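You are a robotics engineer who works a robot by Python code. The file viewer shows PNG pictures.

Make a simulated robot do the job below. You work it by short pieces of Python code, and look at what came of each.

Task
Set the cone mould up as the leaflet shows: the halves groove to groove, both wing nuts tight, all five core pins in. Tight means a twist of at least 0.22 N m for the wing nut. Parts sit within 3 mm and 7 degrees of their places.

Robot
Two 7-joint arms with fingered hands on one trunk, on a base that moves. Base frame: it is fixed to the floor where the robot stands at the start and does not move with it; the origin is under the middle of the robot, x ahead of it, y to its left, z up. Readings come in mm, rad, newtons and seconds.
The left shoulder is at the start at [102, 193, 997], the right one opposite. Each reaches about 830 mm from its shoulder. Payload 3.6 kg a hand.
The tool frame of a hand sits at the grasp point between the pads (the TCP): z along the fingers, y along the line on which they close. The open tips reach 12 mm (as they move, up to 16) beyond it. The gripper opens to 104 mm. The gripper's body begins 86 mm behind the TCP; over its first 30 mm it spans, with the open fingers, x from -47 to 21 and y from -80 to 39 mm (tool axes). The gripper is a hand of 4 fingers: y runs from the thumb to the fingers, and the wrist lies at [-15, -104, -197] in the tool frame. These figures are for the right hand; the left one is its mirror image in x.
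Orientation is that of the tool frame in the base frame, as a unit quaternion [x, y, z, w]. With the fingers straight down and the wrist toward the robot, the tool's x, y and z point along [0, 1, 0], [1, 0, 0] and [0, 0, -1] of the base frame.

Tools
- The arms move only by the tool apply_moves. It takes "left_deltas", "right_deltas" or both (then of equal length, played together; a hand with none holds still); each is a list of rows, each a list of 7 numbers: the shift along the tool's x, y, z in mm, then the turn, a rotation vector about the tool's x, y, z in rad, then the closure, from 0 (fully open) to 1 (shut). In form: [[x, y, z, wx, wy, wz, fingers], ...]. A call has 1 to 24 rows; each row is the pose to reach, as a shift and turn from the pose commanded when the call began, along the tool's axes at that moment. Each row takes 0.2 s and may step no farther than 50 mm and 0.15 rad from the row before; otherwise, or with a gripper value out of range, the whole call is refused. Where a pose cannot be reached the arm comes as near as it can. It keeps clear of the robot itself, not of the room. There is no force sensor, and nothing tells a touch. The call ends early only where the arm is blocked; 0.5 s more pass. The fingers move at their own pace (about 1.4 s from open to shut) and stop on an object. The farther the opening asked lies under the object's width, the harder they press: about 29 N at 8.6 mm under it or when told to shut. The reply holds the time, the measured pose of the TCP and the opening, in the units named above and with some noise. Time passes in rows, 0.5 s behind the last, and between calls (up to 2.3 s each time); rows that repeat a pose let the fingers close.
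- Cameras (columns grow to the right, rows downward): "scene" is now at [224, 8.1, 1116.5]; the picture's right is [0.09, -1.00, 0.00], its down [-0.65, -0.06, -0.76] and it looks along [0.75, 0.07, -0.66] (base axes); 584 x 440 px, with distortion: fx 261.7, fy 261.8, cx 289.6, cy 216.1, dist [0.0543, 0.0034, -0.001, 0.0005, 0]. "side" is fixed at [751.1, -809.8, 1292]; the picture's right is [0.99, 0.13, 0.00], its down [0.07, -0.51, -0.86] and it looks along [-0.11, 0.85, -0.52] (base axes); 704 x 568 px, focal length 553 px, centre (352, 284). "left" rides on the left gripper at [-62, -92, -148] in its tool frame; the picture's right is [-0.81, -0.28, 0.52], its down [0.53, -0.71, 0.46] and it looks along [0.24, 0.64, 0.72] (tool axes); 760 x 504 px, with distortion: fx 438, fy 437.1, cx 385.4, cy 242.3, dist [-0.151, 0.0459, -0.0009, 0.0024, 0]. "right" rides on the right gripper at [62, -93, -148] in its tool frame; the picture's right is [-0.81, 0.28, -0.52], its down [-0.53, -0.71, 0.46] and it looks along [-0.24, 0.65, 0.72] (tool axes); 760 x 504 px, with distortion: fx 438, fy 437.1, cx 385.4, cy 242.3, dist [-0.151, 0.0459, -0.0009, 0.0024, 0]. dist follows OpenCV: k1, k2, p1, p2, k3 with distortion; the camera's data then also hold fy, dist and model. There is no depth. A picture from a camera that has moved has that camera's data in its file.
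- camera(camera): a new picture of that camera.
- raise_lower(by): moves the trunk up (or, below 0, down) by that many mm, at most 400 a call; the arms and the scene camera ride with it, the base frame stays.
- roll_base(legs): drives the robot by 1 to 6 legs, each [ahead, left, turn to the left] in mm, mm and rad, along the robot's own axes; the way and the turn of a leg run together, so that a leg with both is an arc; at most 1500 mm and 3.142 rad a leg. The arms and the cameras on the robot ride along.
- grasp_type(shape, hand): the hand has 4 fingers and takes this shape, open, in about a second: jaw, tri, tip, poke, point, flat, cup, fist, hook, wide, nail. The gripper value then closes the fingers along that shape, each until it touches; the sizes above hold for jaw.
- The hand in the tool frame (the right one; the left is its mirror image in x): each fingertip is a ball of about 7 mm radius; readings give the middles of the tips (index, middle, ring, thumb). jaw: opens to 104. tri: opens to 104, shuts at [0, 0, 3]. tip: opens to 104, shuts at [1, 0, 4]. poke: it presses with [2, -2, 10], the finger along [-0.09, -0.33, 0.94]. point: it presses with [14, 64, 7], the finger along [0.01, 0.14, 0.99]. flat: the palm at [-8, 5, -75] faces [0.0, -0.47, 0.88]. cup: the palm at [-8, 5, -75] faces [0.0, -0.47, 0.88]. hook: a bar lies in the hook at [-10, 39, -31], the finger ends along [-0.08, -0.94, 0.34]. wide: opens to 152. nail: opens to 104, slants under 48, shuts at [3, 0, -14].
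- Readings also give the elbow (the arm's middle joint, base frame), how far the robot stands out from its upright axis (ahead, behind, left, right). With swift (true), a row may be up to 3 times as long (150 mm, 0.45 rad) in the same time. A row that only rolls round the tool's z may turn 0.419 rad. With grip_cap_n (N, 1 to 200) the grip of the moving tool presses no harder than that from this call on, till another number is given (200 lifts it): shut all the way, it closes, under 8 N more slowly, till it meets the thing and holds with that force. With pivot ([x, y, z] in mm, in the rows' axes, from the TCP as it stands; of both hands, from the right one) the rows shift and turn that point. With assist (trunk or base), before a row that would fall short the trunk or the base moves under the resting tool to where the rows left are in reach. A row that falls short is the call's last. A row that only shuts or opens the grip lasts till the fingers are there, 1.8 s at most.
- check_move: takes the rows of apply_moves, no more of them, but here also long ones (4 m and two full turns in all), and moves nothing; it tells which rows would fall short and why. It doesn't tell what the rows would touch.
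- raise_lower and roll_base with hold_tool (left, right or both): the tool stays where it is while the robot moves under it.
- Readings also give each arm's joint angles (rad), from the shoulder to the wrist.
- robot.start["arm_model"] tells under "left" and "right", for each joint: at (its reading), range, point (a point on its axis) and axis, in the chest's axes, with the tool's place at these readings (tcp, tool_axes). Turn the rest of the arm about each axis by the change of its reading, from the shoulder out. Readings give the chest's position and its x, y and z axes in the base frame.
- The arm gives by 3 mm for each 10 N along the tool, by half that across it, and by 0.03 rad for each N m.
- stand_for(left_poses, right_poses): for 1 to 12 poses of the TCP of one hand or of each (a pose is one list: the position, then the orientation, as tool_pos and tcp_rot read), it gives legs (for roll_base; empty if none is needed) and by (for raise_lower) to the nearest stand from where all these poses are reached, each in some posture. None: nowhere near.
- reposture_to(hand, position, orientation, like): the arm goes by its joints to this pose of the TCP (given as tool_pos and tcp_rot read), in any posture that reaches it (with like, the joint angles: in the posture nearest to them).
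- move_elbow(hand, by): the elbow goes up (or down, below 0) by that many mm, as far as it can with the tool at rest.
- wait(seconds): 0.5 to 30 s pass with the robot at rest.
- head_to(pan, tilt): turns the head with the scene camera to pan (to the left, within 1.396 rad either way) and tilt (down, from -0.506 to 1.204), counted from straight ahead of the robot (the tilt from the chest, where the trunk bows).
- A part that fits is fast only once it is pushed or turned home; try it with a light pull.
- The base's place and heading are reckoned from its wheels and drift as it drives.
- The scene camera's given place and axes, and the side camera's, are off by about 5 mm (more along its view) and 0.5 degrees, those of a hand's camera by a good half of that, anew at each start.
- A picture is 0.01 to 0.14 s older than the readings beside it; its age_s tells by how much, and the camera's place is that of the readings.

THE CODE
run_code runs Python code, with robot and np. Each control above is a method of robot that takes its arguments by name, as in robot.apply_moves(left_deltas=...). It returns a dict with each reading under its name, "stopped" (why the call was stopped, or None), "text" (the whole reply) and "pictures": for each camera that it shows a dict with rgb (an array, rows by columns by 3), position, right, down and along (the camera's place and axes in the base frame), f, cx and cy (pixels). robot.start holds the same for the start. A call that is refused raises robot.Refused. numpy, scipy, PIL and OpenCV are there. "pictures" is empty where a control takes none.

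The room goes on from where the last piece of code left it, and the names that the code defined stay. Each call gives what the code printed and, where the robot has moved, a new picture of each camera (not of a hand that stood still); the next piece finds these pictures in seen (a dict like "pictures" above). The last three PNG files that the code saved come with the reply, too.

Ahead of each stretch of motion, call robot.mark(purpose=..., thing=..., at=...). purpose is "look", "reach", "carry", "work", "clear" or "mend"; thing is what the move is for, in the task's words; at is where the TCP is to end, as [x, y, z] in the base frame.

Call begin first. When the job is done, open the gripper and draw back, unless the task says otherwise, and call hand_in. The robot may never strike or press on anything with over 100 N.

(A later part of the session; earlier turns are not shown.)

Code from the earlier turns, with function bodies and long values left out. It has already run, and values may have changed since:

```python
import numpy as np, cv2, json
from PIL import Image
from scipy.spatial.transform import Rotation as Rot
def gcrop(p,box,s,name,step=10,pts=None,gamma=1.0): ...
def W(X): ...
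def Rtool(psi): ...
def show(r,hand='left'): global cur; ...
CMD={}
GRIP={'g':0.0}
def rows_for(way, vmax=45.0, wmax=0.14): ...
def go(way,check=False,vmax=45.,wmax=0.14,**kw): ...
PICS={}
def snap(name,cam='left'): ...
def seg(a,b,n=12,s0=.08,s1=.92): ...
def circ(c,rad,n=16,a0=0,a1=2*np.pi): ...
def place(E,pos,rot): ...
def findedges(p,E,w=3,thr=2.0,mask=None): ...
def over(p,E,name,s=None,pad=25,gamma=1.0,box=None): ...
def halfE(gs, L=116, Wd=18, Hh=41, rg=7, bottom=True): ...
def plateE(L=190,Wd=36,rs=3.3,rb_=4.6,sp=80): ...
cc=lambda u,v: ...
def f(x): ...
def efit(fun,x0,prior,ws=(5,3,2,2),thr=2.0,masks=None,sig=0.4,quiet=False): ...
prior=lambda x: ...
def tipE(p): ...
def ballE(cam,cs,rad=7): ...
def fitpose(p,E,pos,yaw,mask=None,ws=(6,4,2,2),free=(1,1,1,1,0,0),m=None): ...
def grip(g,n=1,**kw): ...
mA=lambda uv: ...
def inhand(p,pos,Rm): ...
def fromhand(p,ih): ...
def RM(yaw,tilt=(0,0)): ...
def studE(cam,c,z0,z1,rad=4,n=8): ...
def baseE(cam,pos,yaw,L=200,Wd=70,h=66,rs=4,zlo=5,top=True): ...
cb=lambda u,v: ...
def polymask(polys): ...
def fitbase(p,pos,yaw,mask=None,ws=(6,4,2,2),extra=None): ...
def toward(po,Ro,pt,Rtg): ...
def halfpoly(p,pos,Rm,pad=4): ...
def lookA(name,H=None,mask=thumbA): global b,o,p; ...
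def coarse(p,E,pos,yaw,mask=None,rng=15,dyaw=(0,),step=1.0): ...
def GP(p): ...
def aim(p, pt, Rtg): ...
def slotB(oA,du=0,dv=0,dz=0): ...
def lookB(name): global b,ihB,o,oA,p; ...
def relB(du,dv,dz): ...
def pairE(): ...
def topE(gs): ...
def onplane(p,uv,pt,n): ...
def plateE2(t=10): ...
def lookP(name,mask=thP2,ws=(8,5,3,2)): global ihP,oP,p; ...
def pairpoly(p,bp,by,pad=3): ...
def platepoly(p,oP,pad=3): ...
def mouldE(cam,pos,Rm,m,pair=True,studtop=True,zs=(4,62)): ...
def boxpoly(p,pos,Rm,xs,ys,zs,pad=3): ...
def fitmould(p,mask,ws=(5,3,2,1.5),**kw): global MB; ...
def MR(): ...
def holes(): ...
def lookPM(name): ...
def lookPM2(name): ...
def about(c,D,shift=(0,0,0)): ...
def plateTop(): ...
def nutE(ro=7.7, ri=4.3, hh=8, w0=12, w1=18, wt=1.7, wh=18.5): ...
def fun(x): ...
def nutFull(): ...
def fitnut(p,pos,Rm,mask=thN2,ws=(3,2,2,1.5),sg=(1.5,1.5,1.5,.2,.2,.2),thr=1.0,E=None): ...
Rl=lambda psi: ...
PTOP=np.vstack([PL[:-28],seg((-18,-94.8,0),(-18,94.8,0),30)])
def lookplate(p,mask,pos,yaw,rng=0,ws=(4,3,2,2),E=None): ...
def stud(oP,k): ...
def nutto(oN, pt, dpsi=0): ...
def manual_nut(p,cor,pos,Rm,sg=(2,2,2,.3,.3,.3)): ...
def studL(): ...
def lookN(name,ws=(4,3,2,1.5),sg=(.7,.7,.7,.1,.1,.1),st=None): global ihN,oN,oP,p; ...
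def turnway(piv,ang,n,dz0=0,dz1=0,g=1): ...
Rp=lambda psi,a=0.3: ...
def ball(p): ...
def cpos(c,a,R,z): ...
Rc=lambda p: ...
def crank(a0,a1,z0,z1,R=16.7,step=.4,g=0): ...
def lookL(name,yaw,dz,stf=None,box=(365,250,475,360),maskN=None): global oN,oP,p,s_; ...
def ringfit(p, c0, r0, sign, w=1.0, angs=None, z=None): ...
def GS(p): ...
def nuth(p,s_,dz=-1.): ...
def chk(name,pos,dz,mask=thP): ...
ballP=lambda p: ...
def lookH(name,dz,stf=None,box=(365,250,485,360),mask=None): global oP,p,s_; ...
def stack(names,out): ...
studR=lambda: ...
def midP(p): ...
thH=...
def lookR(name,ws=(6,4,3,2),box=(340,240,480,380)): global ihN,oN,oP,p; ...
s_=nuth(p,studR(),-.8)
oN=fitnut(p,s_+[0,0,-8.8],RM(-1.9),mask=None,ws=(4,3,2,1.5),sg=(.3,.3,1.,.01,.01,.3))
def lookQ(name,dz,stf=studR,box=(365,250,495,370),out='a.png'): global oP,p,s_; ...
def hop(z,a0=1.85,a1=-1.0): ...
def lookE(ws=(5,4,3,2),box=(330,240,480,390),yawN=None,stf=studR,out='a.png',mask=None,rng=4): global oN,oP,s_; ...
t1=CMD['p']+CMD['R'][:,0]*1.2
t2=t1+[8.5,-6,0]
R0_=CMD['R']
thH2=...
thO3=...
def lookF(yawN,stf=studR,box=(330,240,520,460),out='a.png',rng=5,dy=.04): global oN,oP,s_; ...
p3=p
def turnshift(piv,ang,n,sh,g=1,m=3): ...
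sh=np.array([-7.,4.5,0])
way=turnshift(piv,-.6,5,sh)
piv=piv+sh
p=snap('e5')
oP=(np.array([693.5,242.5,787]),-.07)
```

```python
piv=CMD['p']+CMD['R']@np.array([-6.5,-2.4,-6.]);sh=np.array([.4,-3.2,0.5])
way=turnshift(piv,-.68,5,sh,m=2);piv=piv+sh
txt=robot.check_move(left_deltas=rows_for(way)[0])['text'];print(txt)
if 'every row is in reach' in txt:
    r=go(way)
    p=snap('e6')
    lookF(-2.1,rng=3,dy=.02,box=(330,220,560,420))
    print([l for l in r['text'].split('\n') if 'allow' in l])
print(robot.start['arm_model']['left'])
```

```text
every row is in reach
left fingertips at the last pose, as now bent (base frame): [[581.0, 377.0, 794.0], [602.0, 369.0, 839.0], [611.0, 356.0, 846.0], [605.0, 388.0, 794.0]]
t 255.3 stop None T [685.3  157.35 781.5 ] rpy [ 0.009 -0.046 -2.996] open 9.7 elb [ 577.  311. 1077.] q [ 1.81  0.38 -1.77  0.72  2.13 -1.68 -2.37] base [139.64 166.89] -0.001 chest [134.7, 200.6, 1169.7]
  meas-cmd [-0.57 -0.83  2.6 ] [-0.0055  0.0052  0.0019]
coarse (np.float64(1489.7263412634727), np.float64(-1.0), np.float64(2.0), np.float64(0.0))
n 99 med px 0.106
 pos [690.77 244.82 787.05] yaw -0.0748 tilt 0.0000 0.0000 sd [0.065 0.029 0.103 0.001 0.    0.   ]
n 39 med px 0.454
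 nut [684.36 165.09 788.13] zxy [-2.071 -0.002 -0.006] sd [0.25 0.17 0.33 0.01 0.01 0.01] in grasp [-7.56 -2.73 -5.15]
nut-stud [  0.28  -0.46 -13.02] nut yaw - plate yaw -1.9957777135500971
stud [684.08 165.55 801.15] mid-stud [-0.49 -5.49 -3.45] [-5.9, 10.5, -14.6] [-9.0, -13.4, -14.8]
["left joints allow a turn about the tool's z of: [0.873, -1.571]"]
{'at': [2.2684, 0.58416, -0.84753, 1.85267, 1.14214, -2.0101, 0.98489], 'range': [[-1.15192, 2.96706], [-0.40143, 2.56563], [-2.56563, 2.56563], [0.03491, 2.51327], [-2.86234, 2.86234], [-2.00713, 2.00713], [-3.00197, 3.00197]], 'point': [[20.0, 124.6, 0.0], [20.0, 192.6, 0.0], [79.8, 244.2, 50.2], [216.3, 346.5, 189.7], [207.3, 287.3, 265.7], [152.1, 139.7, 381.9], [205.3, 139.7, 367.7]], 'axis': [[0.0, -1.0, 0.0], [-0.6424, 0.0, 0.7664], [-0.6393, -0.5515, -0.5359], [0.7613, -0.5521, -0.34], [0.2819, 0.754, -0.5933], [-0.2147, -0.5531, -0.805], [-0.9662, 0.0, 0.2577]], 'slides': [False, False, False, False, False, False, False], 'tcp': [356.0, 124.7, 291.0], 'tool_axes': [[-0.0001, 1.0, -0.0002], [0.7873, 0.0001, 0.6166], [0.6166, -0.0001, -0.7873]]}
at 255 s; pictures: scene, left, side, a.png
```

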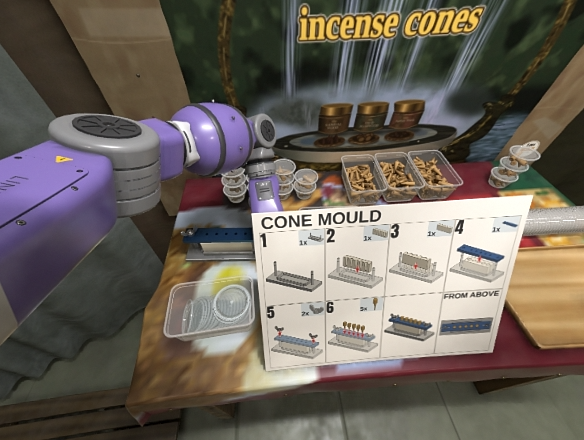

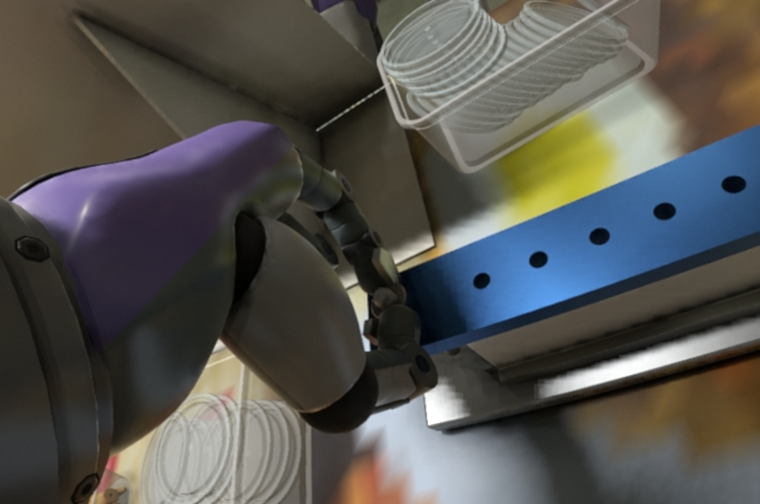

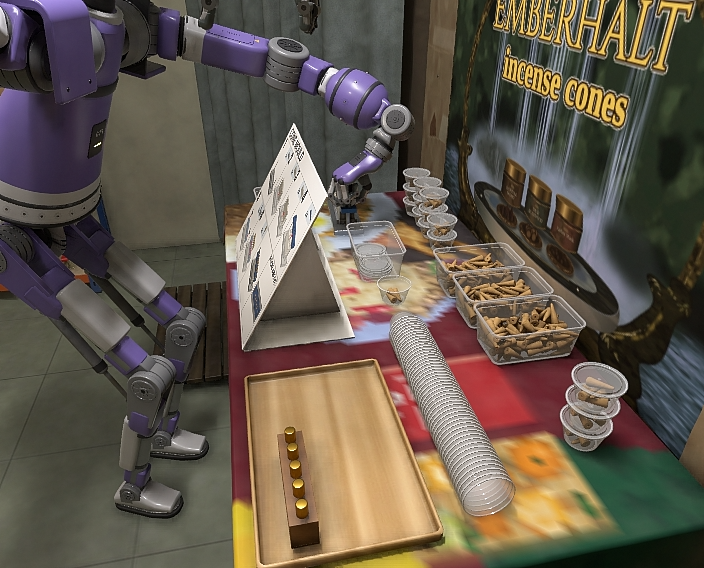

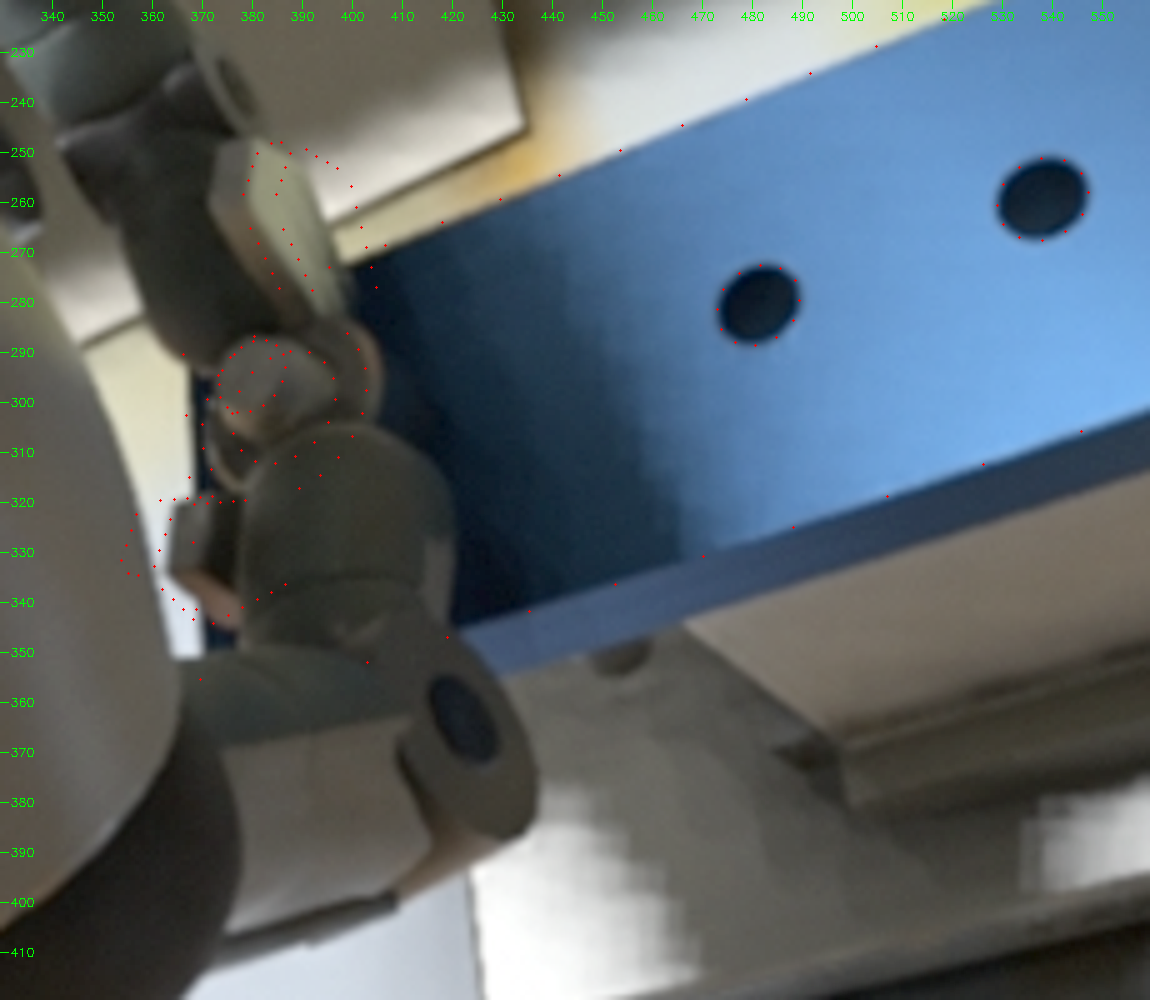

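```python
thO3=polymask([[(300,504),(300,150),(352,290),(362,320),(364,350),(378,345),(378,318),(390,305),(408,303),(422,320),(422,345),(440,375),(430,420),(340,440)]])
lookF(-1.78,rng=1,dy=0.,box=(340,230,450,370),out='x1.png')
way=turnshift(piv,-.3,3,(0,-.6,0.3),m=2);piv=piv+[0,-.6,.3]
txt=robot.check_move(left_deltas=rows_for(way)[0])['text'];print(txt)
if 'every row is in reach' in txt:
    r=go(way,grip_cap_n=25)
    p=snap('e7')
    lookF(-1.85,rng=3,dy=.04,box=(340,230,450,370),out='x2.png');stack(['x1.png','x2.png'],'a.png')
    print([l for l in r['text'].split('\n') if 'allow' in l])
```

```text
coarse (np.float64(1487.7732006081706), np.float64(0.0), np.float64(0.0), np.float64(-0.0))
n 99 med px 0.106
 pos [690.77 244.82 787.05] yaw -0.0748 tilt 0.0000 0.0000 sd [0.065 0.029 0.103 0.001 0.    0.   ]
n 59 med px 0.29
 nut [683.87 165.54 788.37] zxy [-1.842 -0.001  0.002] sd [0.24 0.17 0.31 0.01 0.01 0.  ] in grasp [-8.07 -2.3  -5.38]
nut-stud [ -0.21  -0.01 -12.78] nut yaw - plate yaw -1.76718305235379
stud [684.08 165.55 801.15] mid-stud [-0.49 -5.49 -3.45] [-5.9, 10.5, -14.6] [-9.0, -13.4, -14.8]
every row is in reach
left fingertips at the last pose, as now bent (base frame): [[581.0, 379.0, 795.0], [598.0, 367.0, 839.0], [603.0, 352.0, 846.0], [605.0, 386.0, 794.0]]
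t 256.3 stop None T [684.05 158.63 781.8 ] rpy [ 0.007 -0.043  2.992] open 8.9 elb [ 573.  286. 1073.] q [ 1.82  0.29 -1.8   0.67  2.02 -1.78 -2.6 ] base [139.64 166.89] -0.001 chest [134.9, 200.9, 1169.6]
  meas-cmd [0.12 0.26 2.6 ] [-0.0024  0.0037  0.0075]
coarse (np.float64(1559.7428352721272), np.float64(1.0), np.float64(0.0), np.float64(0.0))
n 109 med px 0.108
 pos [691.09 244.88 786.67] yaw -0.0752 tilt -0.0000 -0.0000 sd [0.079 0.044 0.107 0.001 0.    0.   ]
n 59 med px 0.257
 nut [684.   165.67 787.99] zxy [-1.91   0.001 -0.008] sd [0.28 0.11 0.32 0.01 0.01 0.  ] in grasp [-7.05 -1.14 -5.2 ]
nut-stud [ -0.36   0.06 -12.78] nut yaw - plate yaw -1.83466854596228
stud [684.37 165.61 800.77] mid-stud [-0.95 -4.29 -3.34] [-2.1, 10.4, -14.1] [-9.7, -12.6, -14.8]
["left joints allow a turn about the tool's z of: [0.524, -1.92]"]
at 256 s; pictures: scene, left, side, x1.png, x2.png, a.png
```

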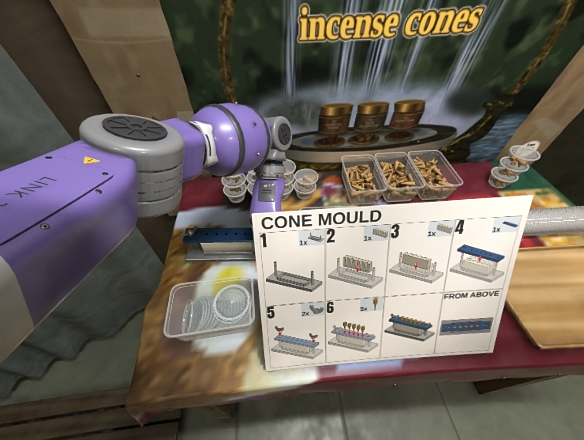

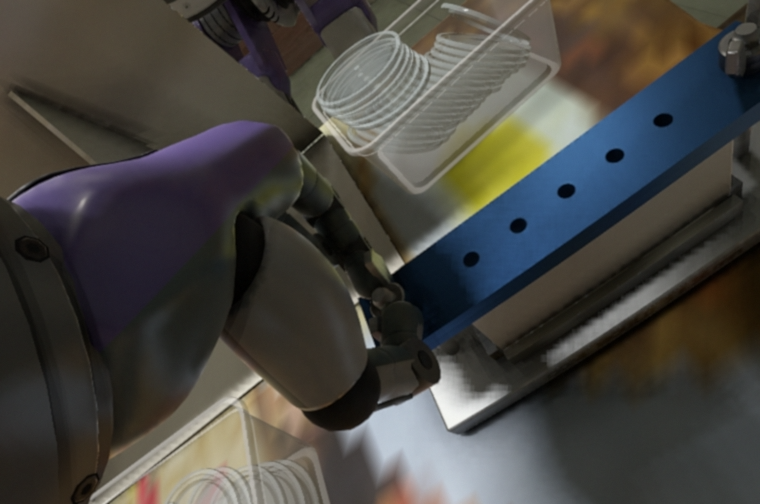

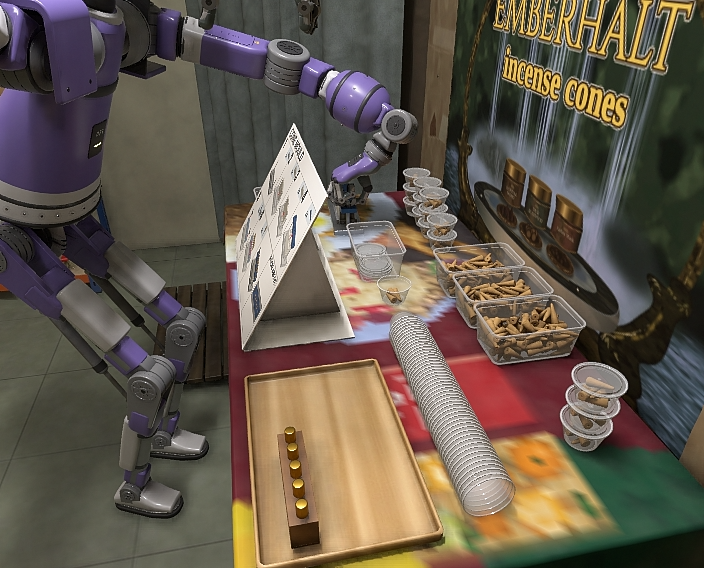

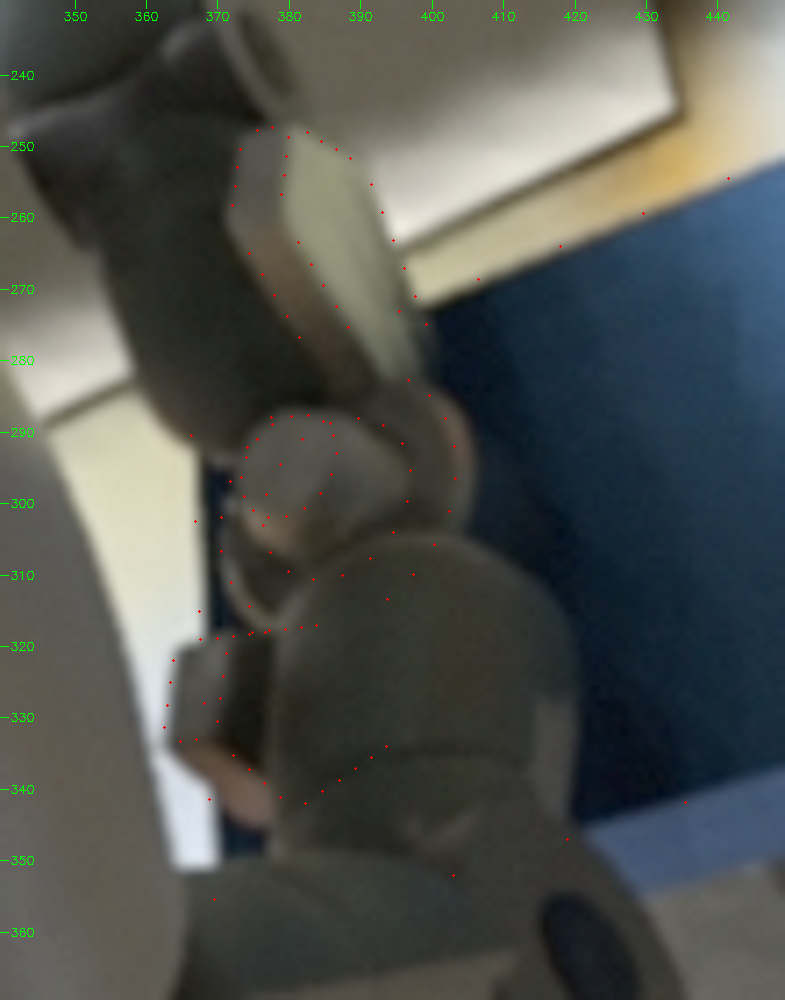

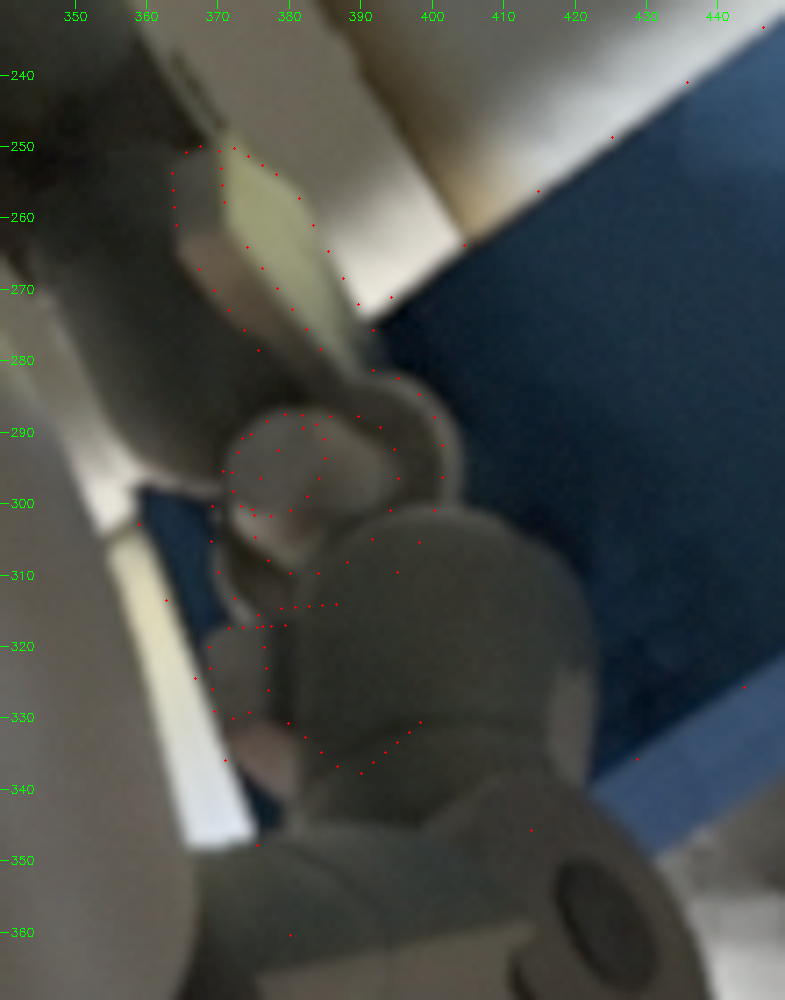

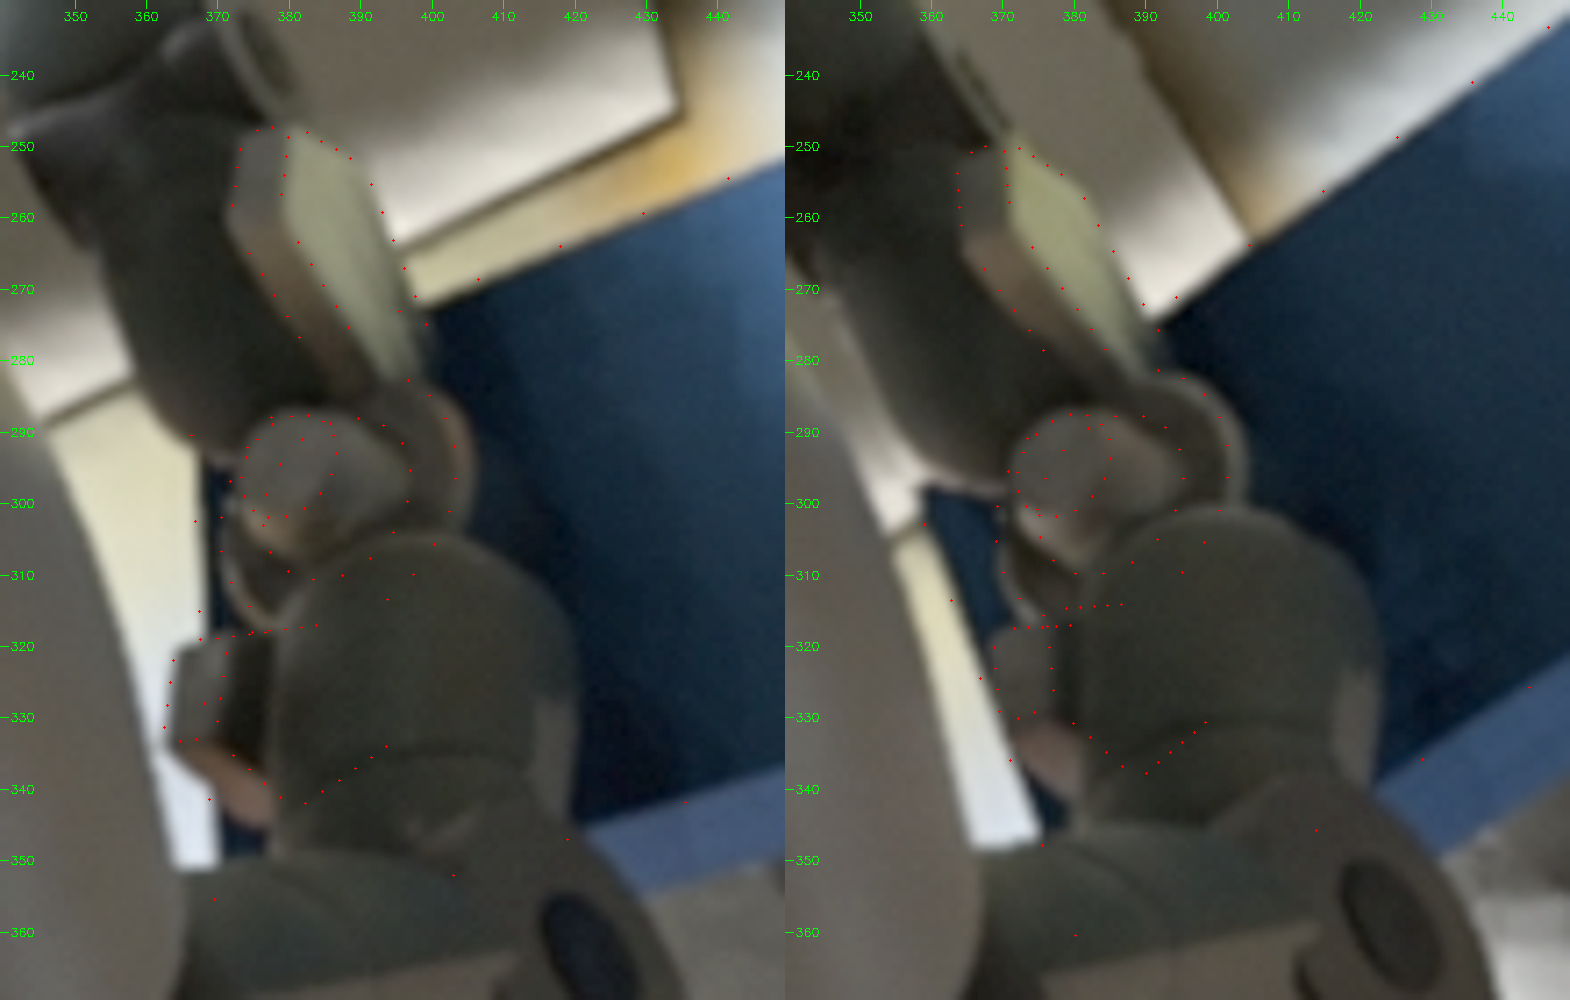

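```python
def relyaw(p,oP): return Rot.from_matrix(RM(oP[1]).T@p['R']@Rtool(0).T).as_euler('xyz')
print('loaded',relyaw(p,oP),cur['left_joint angles'])
r=go([(CMD['p'],CMD['R'],.74,1)])
p=snap('e8')
thO3=polymask([[(300,504),(300,150),(352,290),(356,350),(364,345),(378,328),(400,328),(412,345),(412,372),(435,385),(430,430),(340,440)]])
lookF(-1.9,rng=3,dy=.02,box=(340,230,450,370))
print('free',relyaw(p,oP),cur['left_joint angles'])
```

```text
loaded [ 0.01 -0.04  3.07] [1.819, 0.293, -1.796, 0.665, 2.021, -1.785, -2.604]
t 257.8 stop None T [682.47 156.53 780.4 ] rpy [ 0.008 -0.043  2.982] open 31.6 elb [ 572.  284. 1074.] q [ 1.82  0.29 -1.8   0.67  2.02 -1.78 -2.61] base [139.6 166.8] -0.001 chest [134.9, 200.9, 1169.6]
  meas-cmd [-1.46 -1.84  1.2 ] [-0.0026  0.0037 -0.0025]
coarse (np.float64(1581.385120884608), np.float64(-1.0), np.float64(1.0), np.float64(0.0))
n 109 med px 0.125
 pos [690.92 245.66 787.65] yaw -0.0772 tilt 0.0000 -0.0000 sd [0.08  0.045 0.11  0.001 0.    0.   ]
n 62 med px 0.3
 nut [683.74 166.64 788.92] zxy [-1.896 -0.001 -0.002] sd [0.28 0.1  0.32 0.01 0.01 0.  ] in grasp [-8.48 -2.01 -6.18]
nut-stud [ -0.29   0.23 -12.83] nut yaw - plate yaw -1.818726775726713
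stud [684.03 166.41 801.75] mid-stud [-2.04 -5.38 -4.32] [-2.3, 21.0, -14.7] [-0.1, -25.1, -14.9]
free [ 0.01 -0.04  3.06] [1.817, 0.29, -1.799, 0.668, 2.018, -1.784, -2.606]
at 258 s; pictures: scene, left, side, a.png
```

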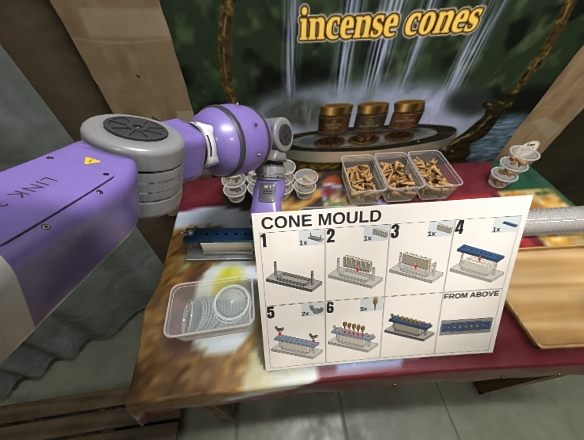

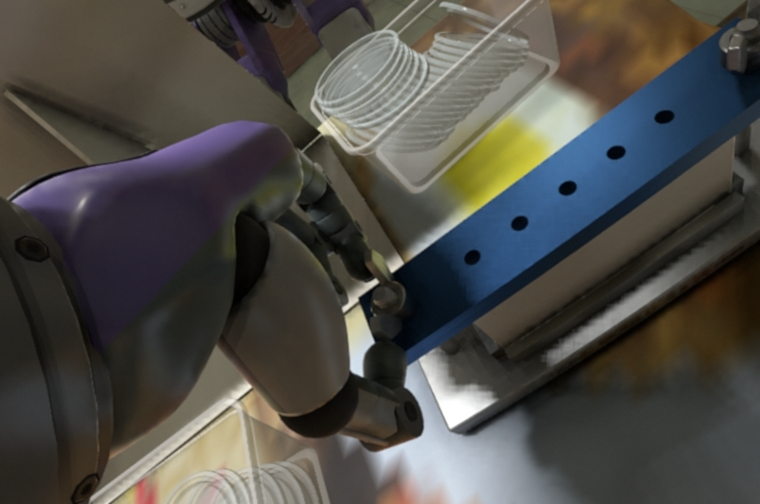

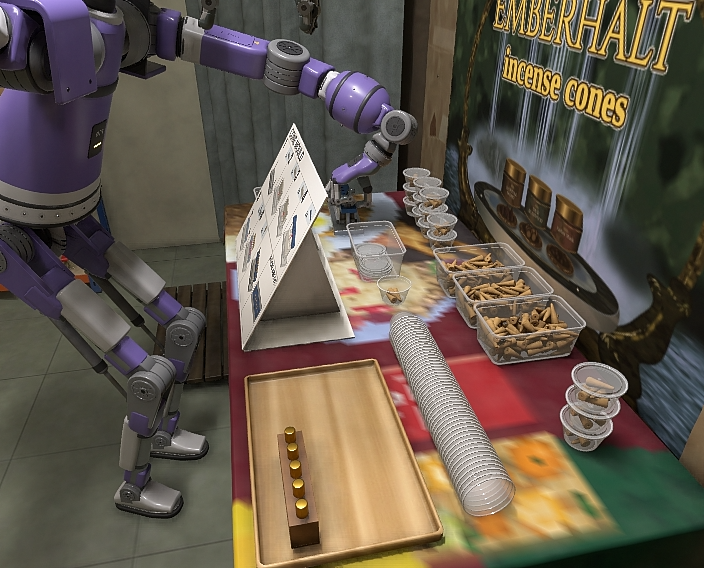

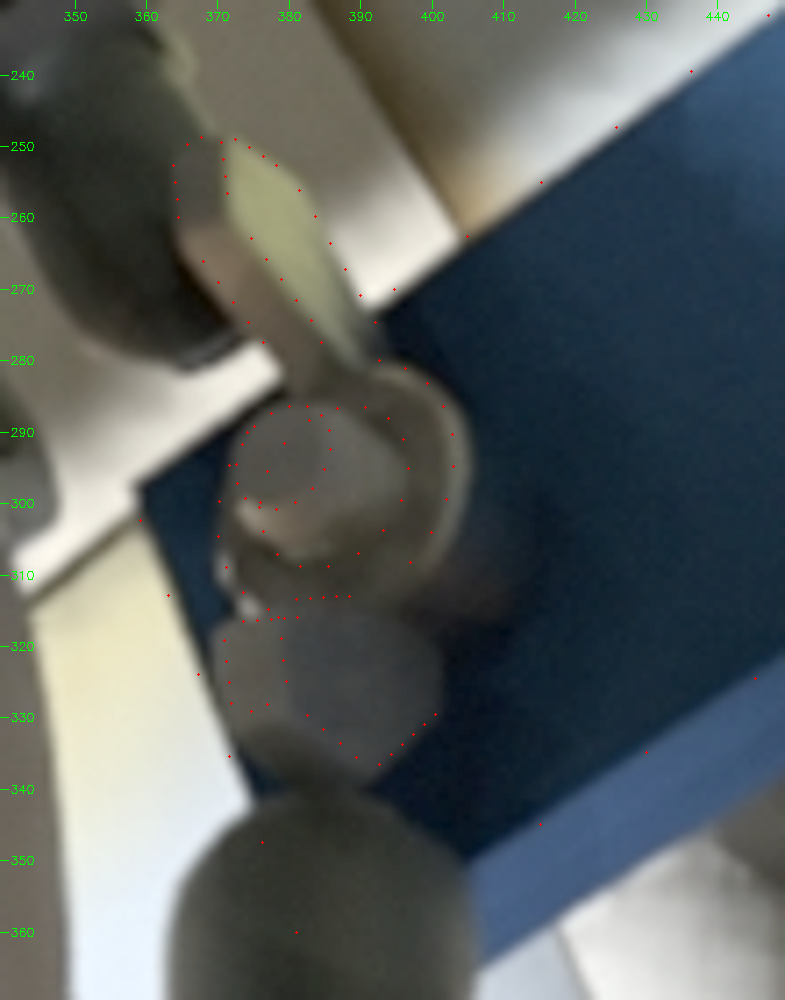

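```python
yawR=-1.90;sR=np.array([684.5,165.2,801.]);pyaw=-.076
wa=yawR+np.pi/2;nrm=np.array([-np.sin(wa),np.cos(wa),0]);wd=np.array([np.cos(wa),np.sin(wa),0])
thT=sR+14.5*wd+8.8*nrm+[0,0,-14.1+12.5]     # thumb centre when touching the wing
psiQ=-1.86;dq=np.array([np.cos(psiQ),np.sin(psiQ),0]);ev=np.array([-np.sin(pyaw),np.cos(pyaw),0])
t=((thT-sR)@ev+15.5+7)/-(dq@ev);ixT=thT+t*dq;ixT[2]=786.9-6
print(thT-sR,ixT-sR,t,'tilt',np.arctan2(thT[2]-ixT[2],t),np.linalg.norm(thT-ixT))
RQ=Rp(psiQ,.5);cQ=(thT+ixT)/2
t0=cQ+[3,3,62]
w1=(CMD['p']+[0,0,4],CMD['R'],.6,1);w2=(CMD['p']+[0,0,34],Rot.from_euler('z',.2).as_matrix()@CMD['R'],.55,2)
way=[w1,w2,(t0,RQ,.3)]
txt=robot.check_move(left_deltas=rows_for(way+[(cQ+[3,3,3],RQ,.3)])[0])['text'];print(txt)
if 'every row is in reach' in txt:
    robot.mark(purpose='reach',thing='second wing nut',at=list(W(cQ)))
    r=go(way)
    r=robot.grasp_type(shape='tip',hand='left');show(r);GRIP['g']=0
    r=go([(cQ+[3,3,48],RQ,.6,2)])
    p=snap('f0');print(p['tips'])
    Image.fromarray(p['rgb']).resize((1520,1008),Image.BICUBIC).save('a.png')
    ps=snap('f0s','side');gcrop(ps,(310,130,400,235),9,'b.png',gamma=.8)
```

```text
[16.57  3.64 -1.6 ] [  8.57 -23.22 -20.1 ] 28.021524297101966 tilt 0.5835170225133739 33.5776089668856
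every row is in reach
left fingertips at the last pose, as now bent (base frame): [[607.0, 355.0, 796.0], [617.0, 361.0, 838.0], [633.0, 360.0, 847.0], [607.0, 395.0, 819.0]]
t 260.9 stop None T [698.19 158.78 854.3 ] rpy [-0.003  0.497 -1.86 ] open 71.6 elb [ 580.  390. 1178.] q [ 2.17  0.64 -2.01  1.5   1.8  -1.1  -0.74] base [139.6 166.8] -0.001 chest [134.8, 200.9, 1170.1]
  meas-cmd [-1.88  0.36  2.15] [-0.002   0.0029  0.0012]
t 261.8 stop None T [698.44 158.58 853.8 ] rpy [-0.004  0.495 -1.864] open 89.8 elb [ 578.  390. 1175.] q [ 2.17  0.64 -2.    1.5   1.8  -1.1  -0.75] base [139.6 166.8] -0.001 chest [134.7, 200.9, 1170.1]
t 263.1 stop None T [698.36 157.13 839.7 ] rpy [-0.004  0.495 -1.864] open 54.3 elb [ 579.  385. 1170.] q [ 2.14  0.62 -2.01  1.48  1.78 -1.07 -0.75] base [139.6 166.8] -0.001 chest [134.7, 200.9, 1170.1]
  meas-cmd [-1.71 -1.28  1.55] [-0.0035  0.0045 -0.0026]
[[-0.4, 31.4, 4.4], [8.4, -4.2, -47.3], [25.7, -7.1, -55.2], [-1.1, -35.2, 2.5]]
at 263 s; pictures: scene, left, side, a.png, b.png
```

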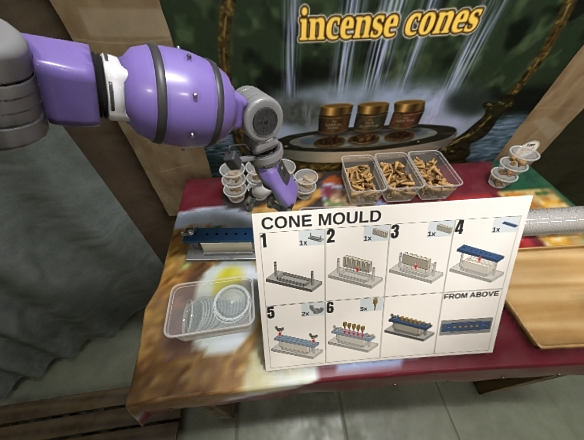

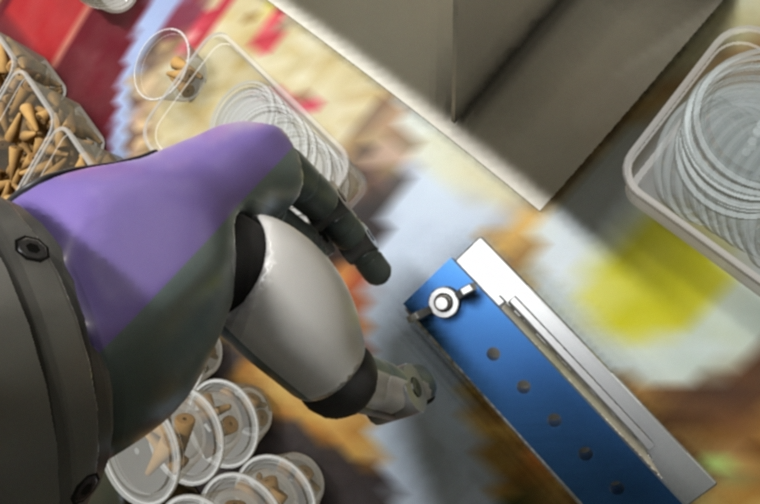

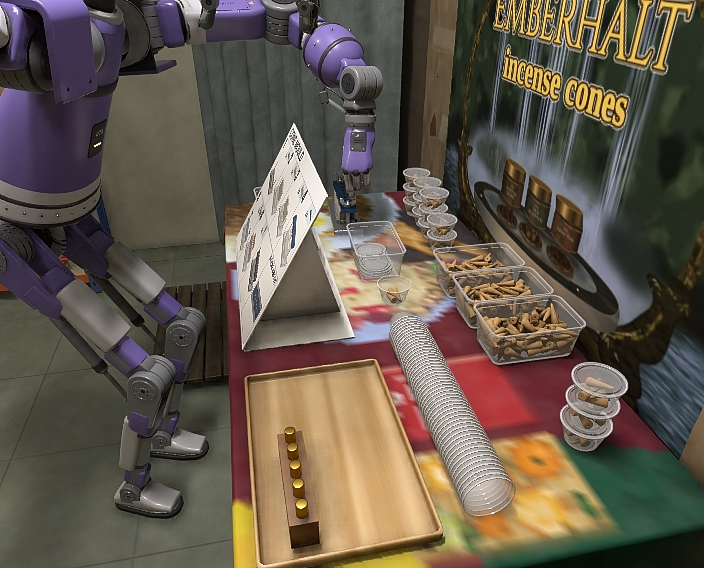

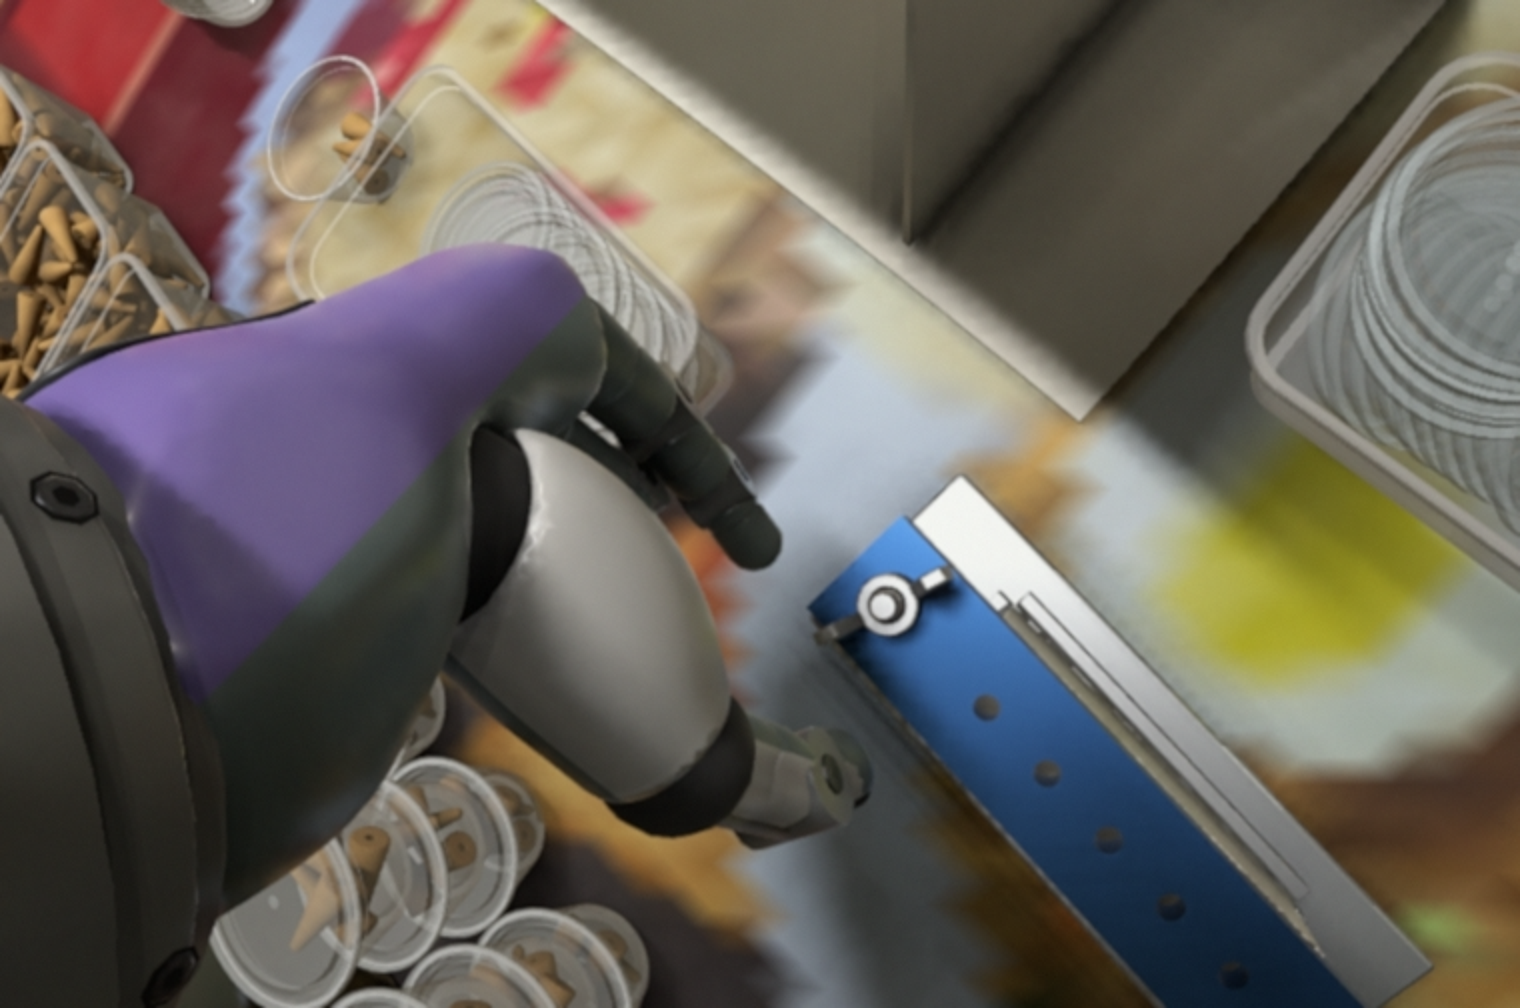

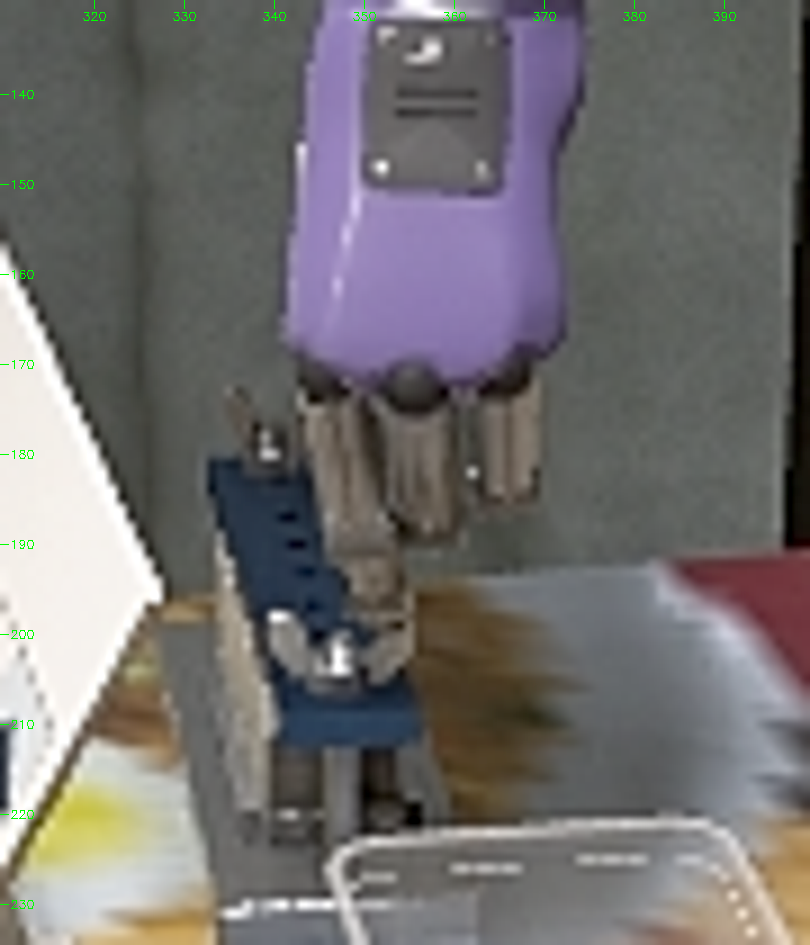

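```python
thT_=polymask([[(0,170),(150,150),(250,115),(300,135),(392,255),(395,285),(370,300),(380,350),(440,360),(440,420),(370,430),(300,420),(110,460),(110,504),(0,504)]])
def lookT(yawN,stf,mask,box,out='a.png',rng=4,dy=.02,maskN=None):
    global oP,oN,s_,yN
    pos,yaw=coarse(p,PTOP,oP[0],oP[1],mask,rng=rng,dyaw=np.arange(-dy,dy+.001,.02))
    oP=lookplate(p,mask,pos,yaw,ws=(4,3,2,2));s_=stf()
    oN=fitnut(p,s_+[0,0,-12.8],RM(yawN),mask=maskN or mask,ws=(5,4,3,2,1.5),sg=(.5,.5,.5,.01,.01,.3));yN=Rot.from_matrix(oN[1]).as_euler('zxy')[0]
    tp=np.array(p['tips']);tips=[GP(p)+p['R']@tp[i] for i in (0,3)]
    print('nut-stud',oN[0]-s_,'nut yaw - plate yaw %.3f'%(yN-oP[1]))
    print('stud',s_,'index-stud',tips[0]-s_,'thumb-stud',tips[1]-s_,p['tips'][0],p['tips'][3])
    over(p,np.vstack([circ(s_,3.,16),oP[3][0][1],oN[2],ballE(p,tips)]),out,gamma=.7,box=box)
lookT(-1.9,studR,thT_,(350,230,520,420))
midT=np.array([-1.,-1.3,3.5])
t1=CMD['p']+(s_+(cQ-sR))-(GP(p)+p['R']@midT);print(t1)
r=go([(t1+[0,-1,26],RQ,.69,2),(t1+[0,-1,10],RQ,.69,2)])
p=snap('f1')
thT2=polymask([[(0,170),(150,150),(250,115),(300,135),(397,265),(397,300),(370,305),(375,335),(425,335),(435,400),(370,430),(300,420),(110,460),(110,504),(0,504)]])
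lookT(-1.9,studR,thT2,(350,230,500,400),out='b.png')
```

```text
coarse (np.float64(1248.2136053611907), np.float64(-1.0), np.float64(-4.0), np.float64(0.0))
n 108 med px 0.256
 pos [690.04 242.01 786.32] yaw -0.0745 tilt -0.0000 -0.0000 sd [0.051 0.048 0.177 0.001 0.    0.   ]
n 89 med px 0.294
 nut [683.32 162.77 787.75] zxy [-1.921  0.008  0.003] sd [0.1  0.06 0.44 0.01 0.01 0.  ] in grasp [-14.47  20.43  48.1 ]
nut-stud [ -0.04   0.04 -12.67] nut yaw - plate yaw -1.846
stud [683.37 162.73 800.42] index-stud [  4.79 -33.18  20.51] thumb-stud [20.82 22.24 53.84] [-0.4, 31.4, 4.4] [-1.1, -35.2, 2.5]
[700.22 154.5  790.45]
t 264.6 stop None T [698.39 152.67 801.3 ] rpy [-0.004  0.495 -1.864] open 33.4 elb [ 581.  369. 1150.] q [ 2.09  0.58 -2.04  1.42  1.77 -1.   -0.76] base [139.6 166.8] -0.001 chest [134.1, 201.6, 1168.4]
  meas-cmd [-1.83 -0.83  0.85] [-0.0035  0.0045 -0.0026]
coarse (np.float64(903.6991105764308), np.float64(0.0), np.float64(-1.0), np.float64(0.0))
n 62 med px 0.22
 pos [690.21 241.17 786.51] yaw -0.0787 tilt -0.0000 0.0000 sd [0.06  0.046 0.187 0.001 0.    0.   ]
n 75 med px 0.466
 nut [683.14 161.96 787.72] zxy [-1.924  0.007  0.007] sd [0.11 0.05 0.43 0.01 0.01 0.  ] in grasp [-15.8   -1.6   17.07]
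nut-stud [ -0.07   0.04 -12.89] nut yaw - plate yaw -1.845
stud [683.21 161.93 800.61] index-stud [  6.59 -32.03 -13.07] thumb-stud [19.16  8.18 10.14] [-0.2, 23.8, 3.5] [0.2, -24.3, 3.1]
at 265 s; pictures: scene, left, side, a.png, b.png
```

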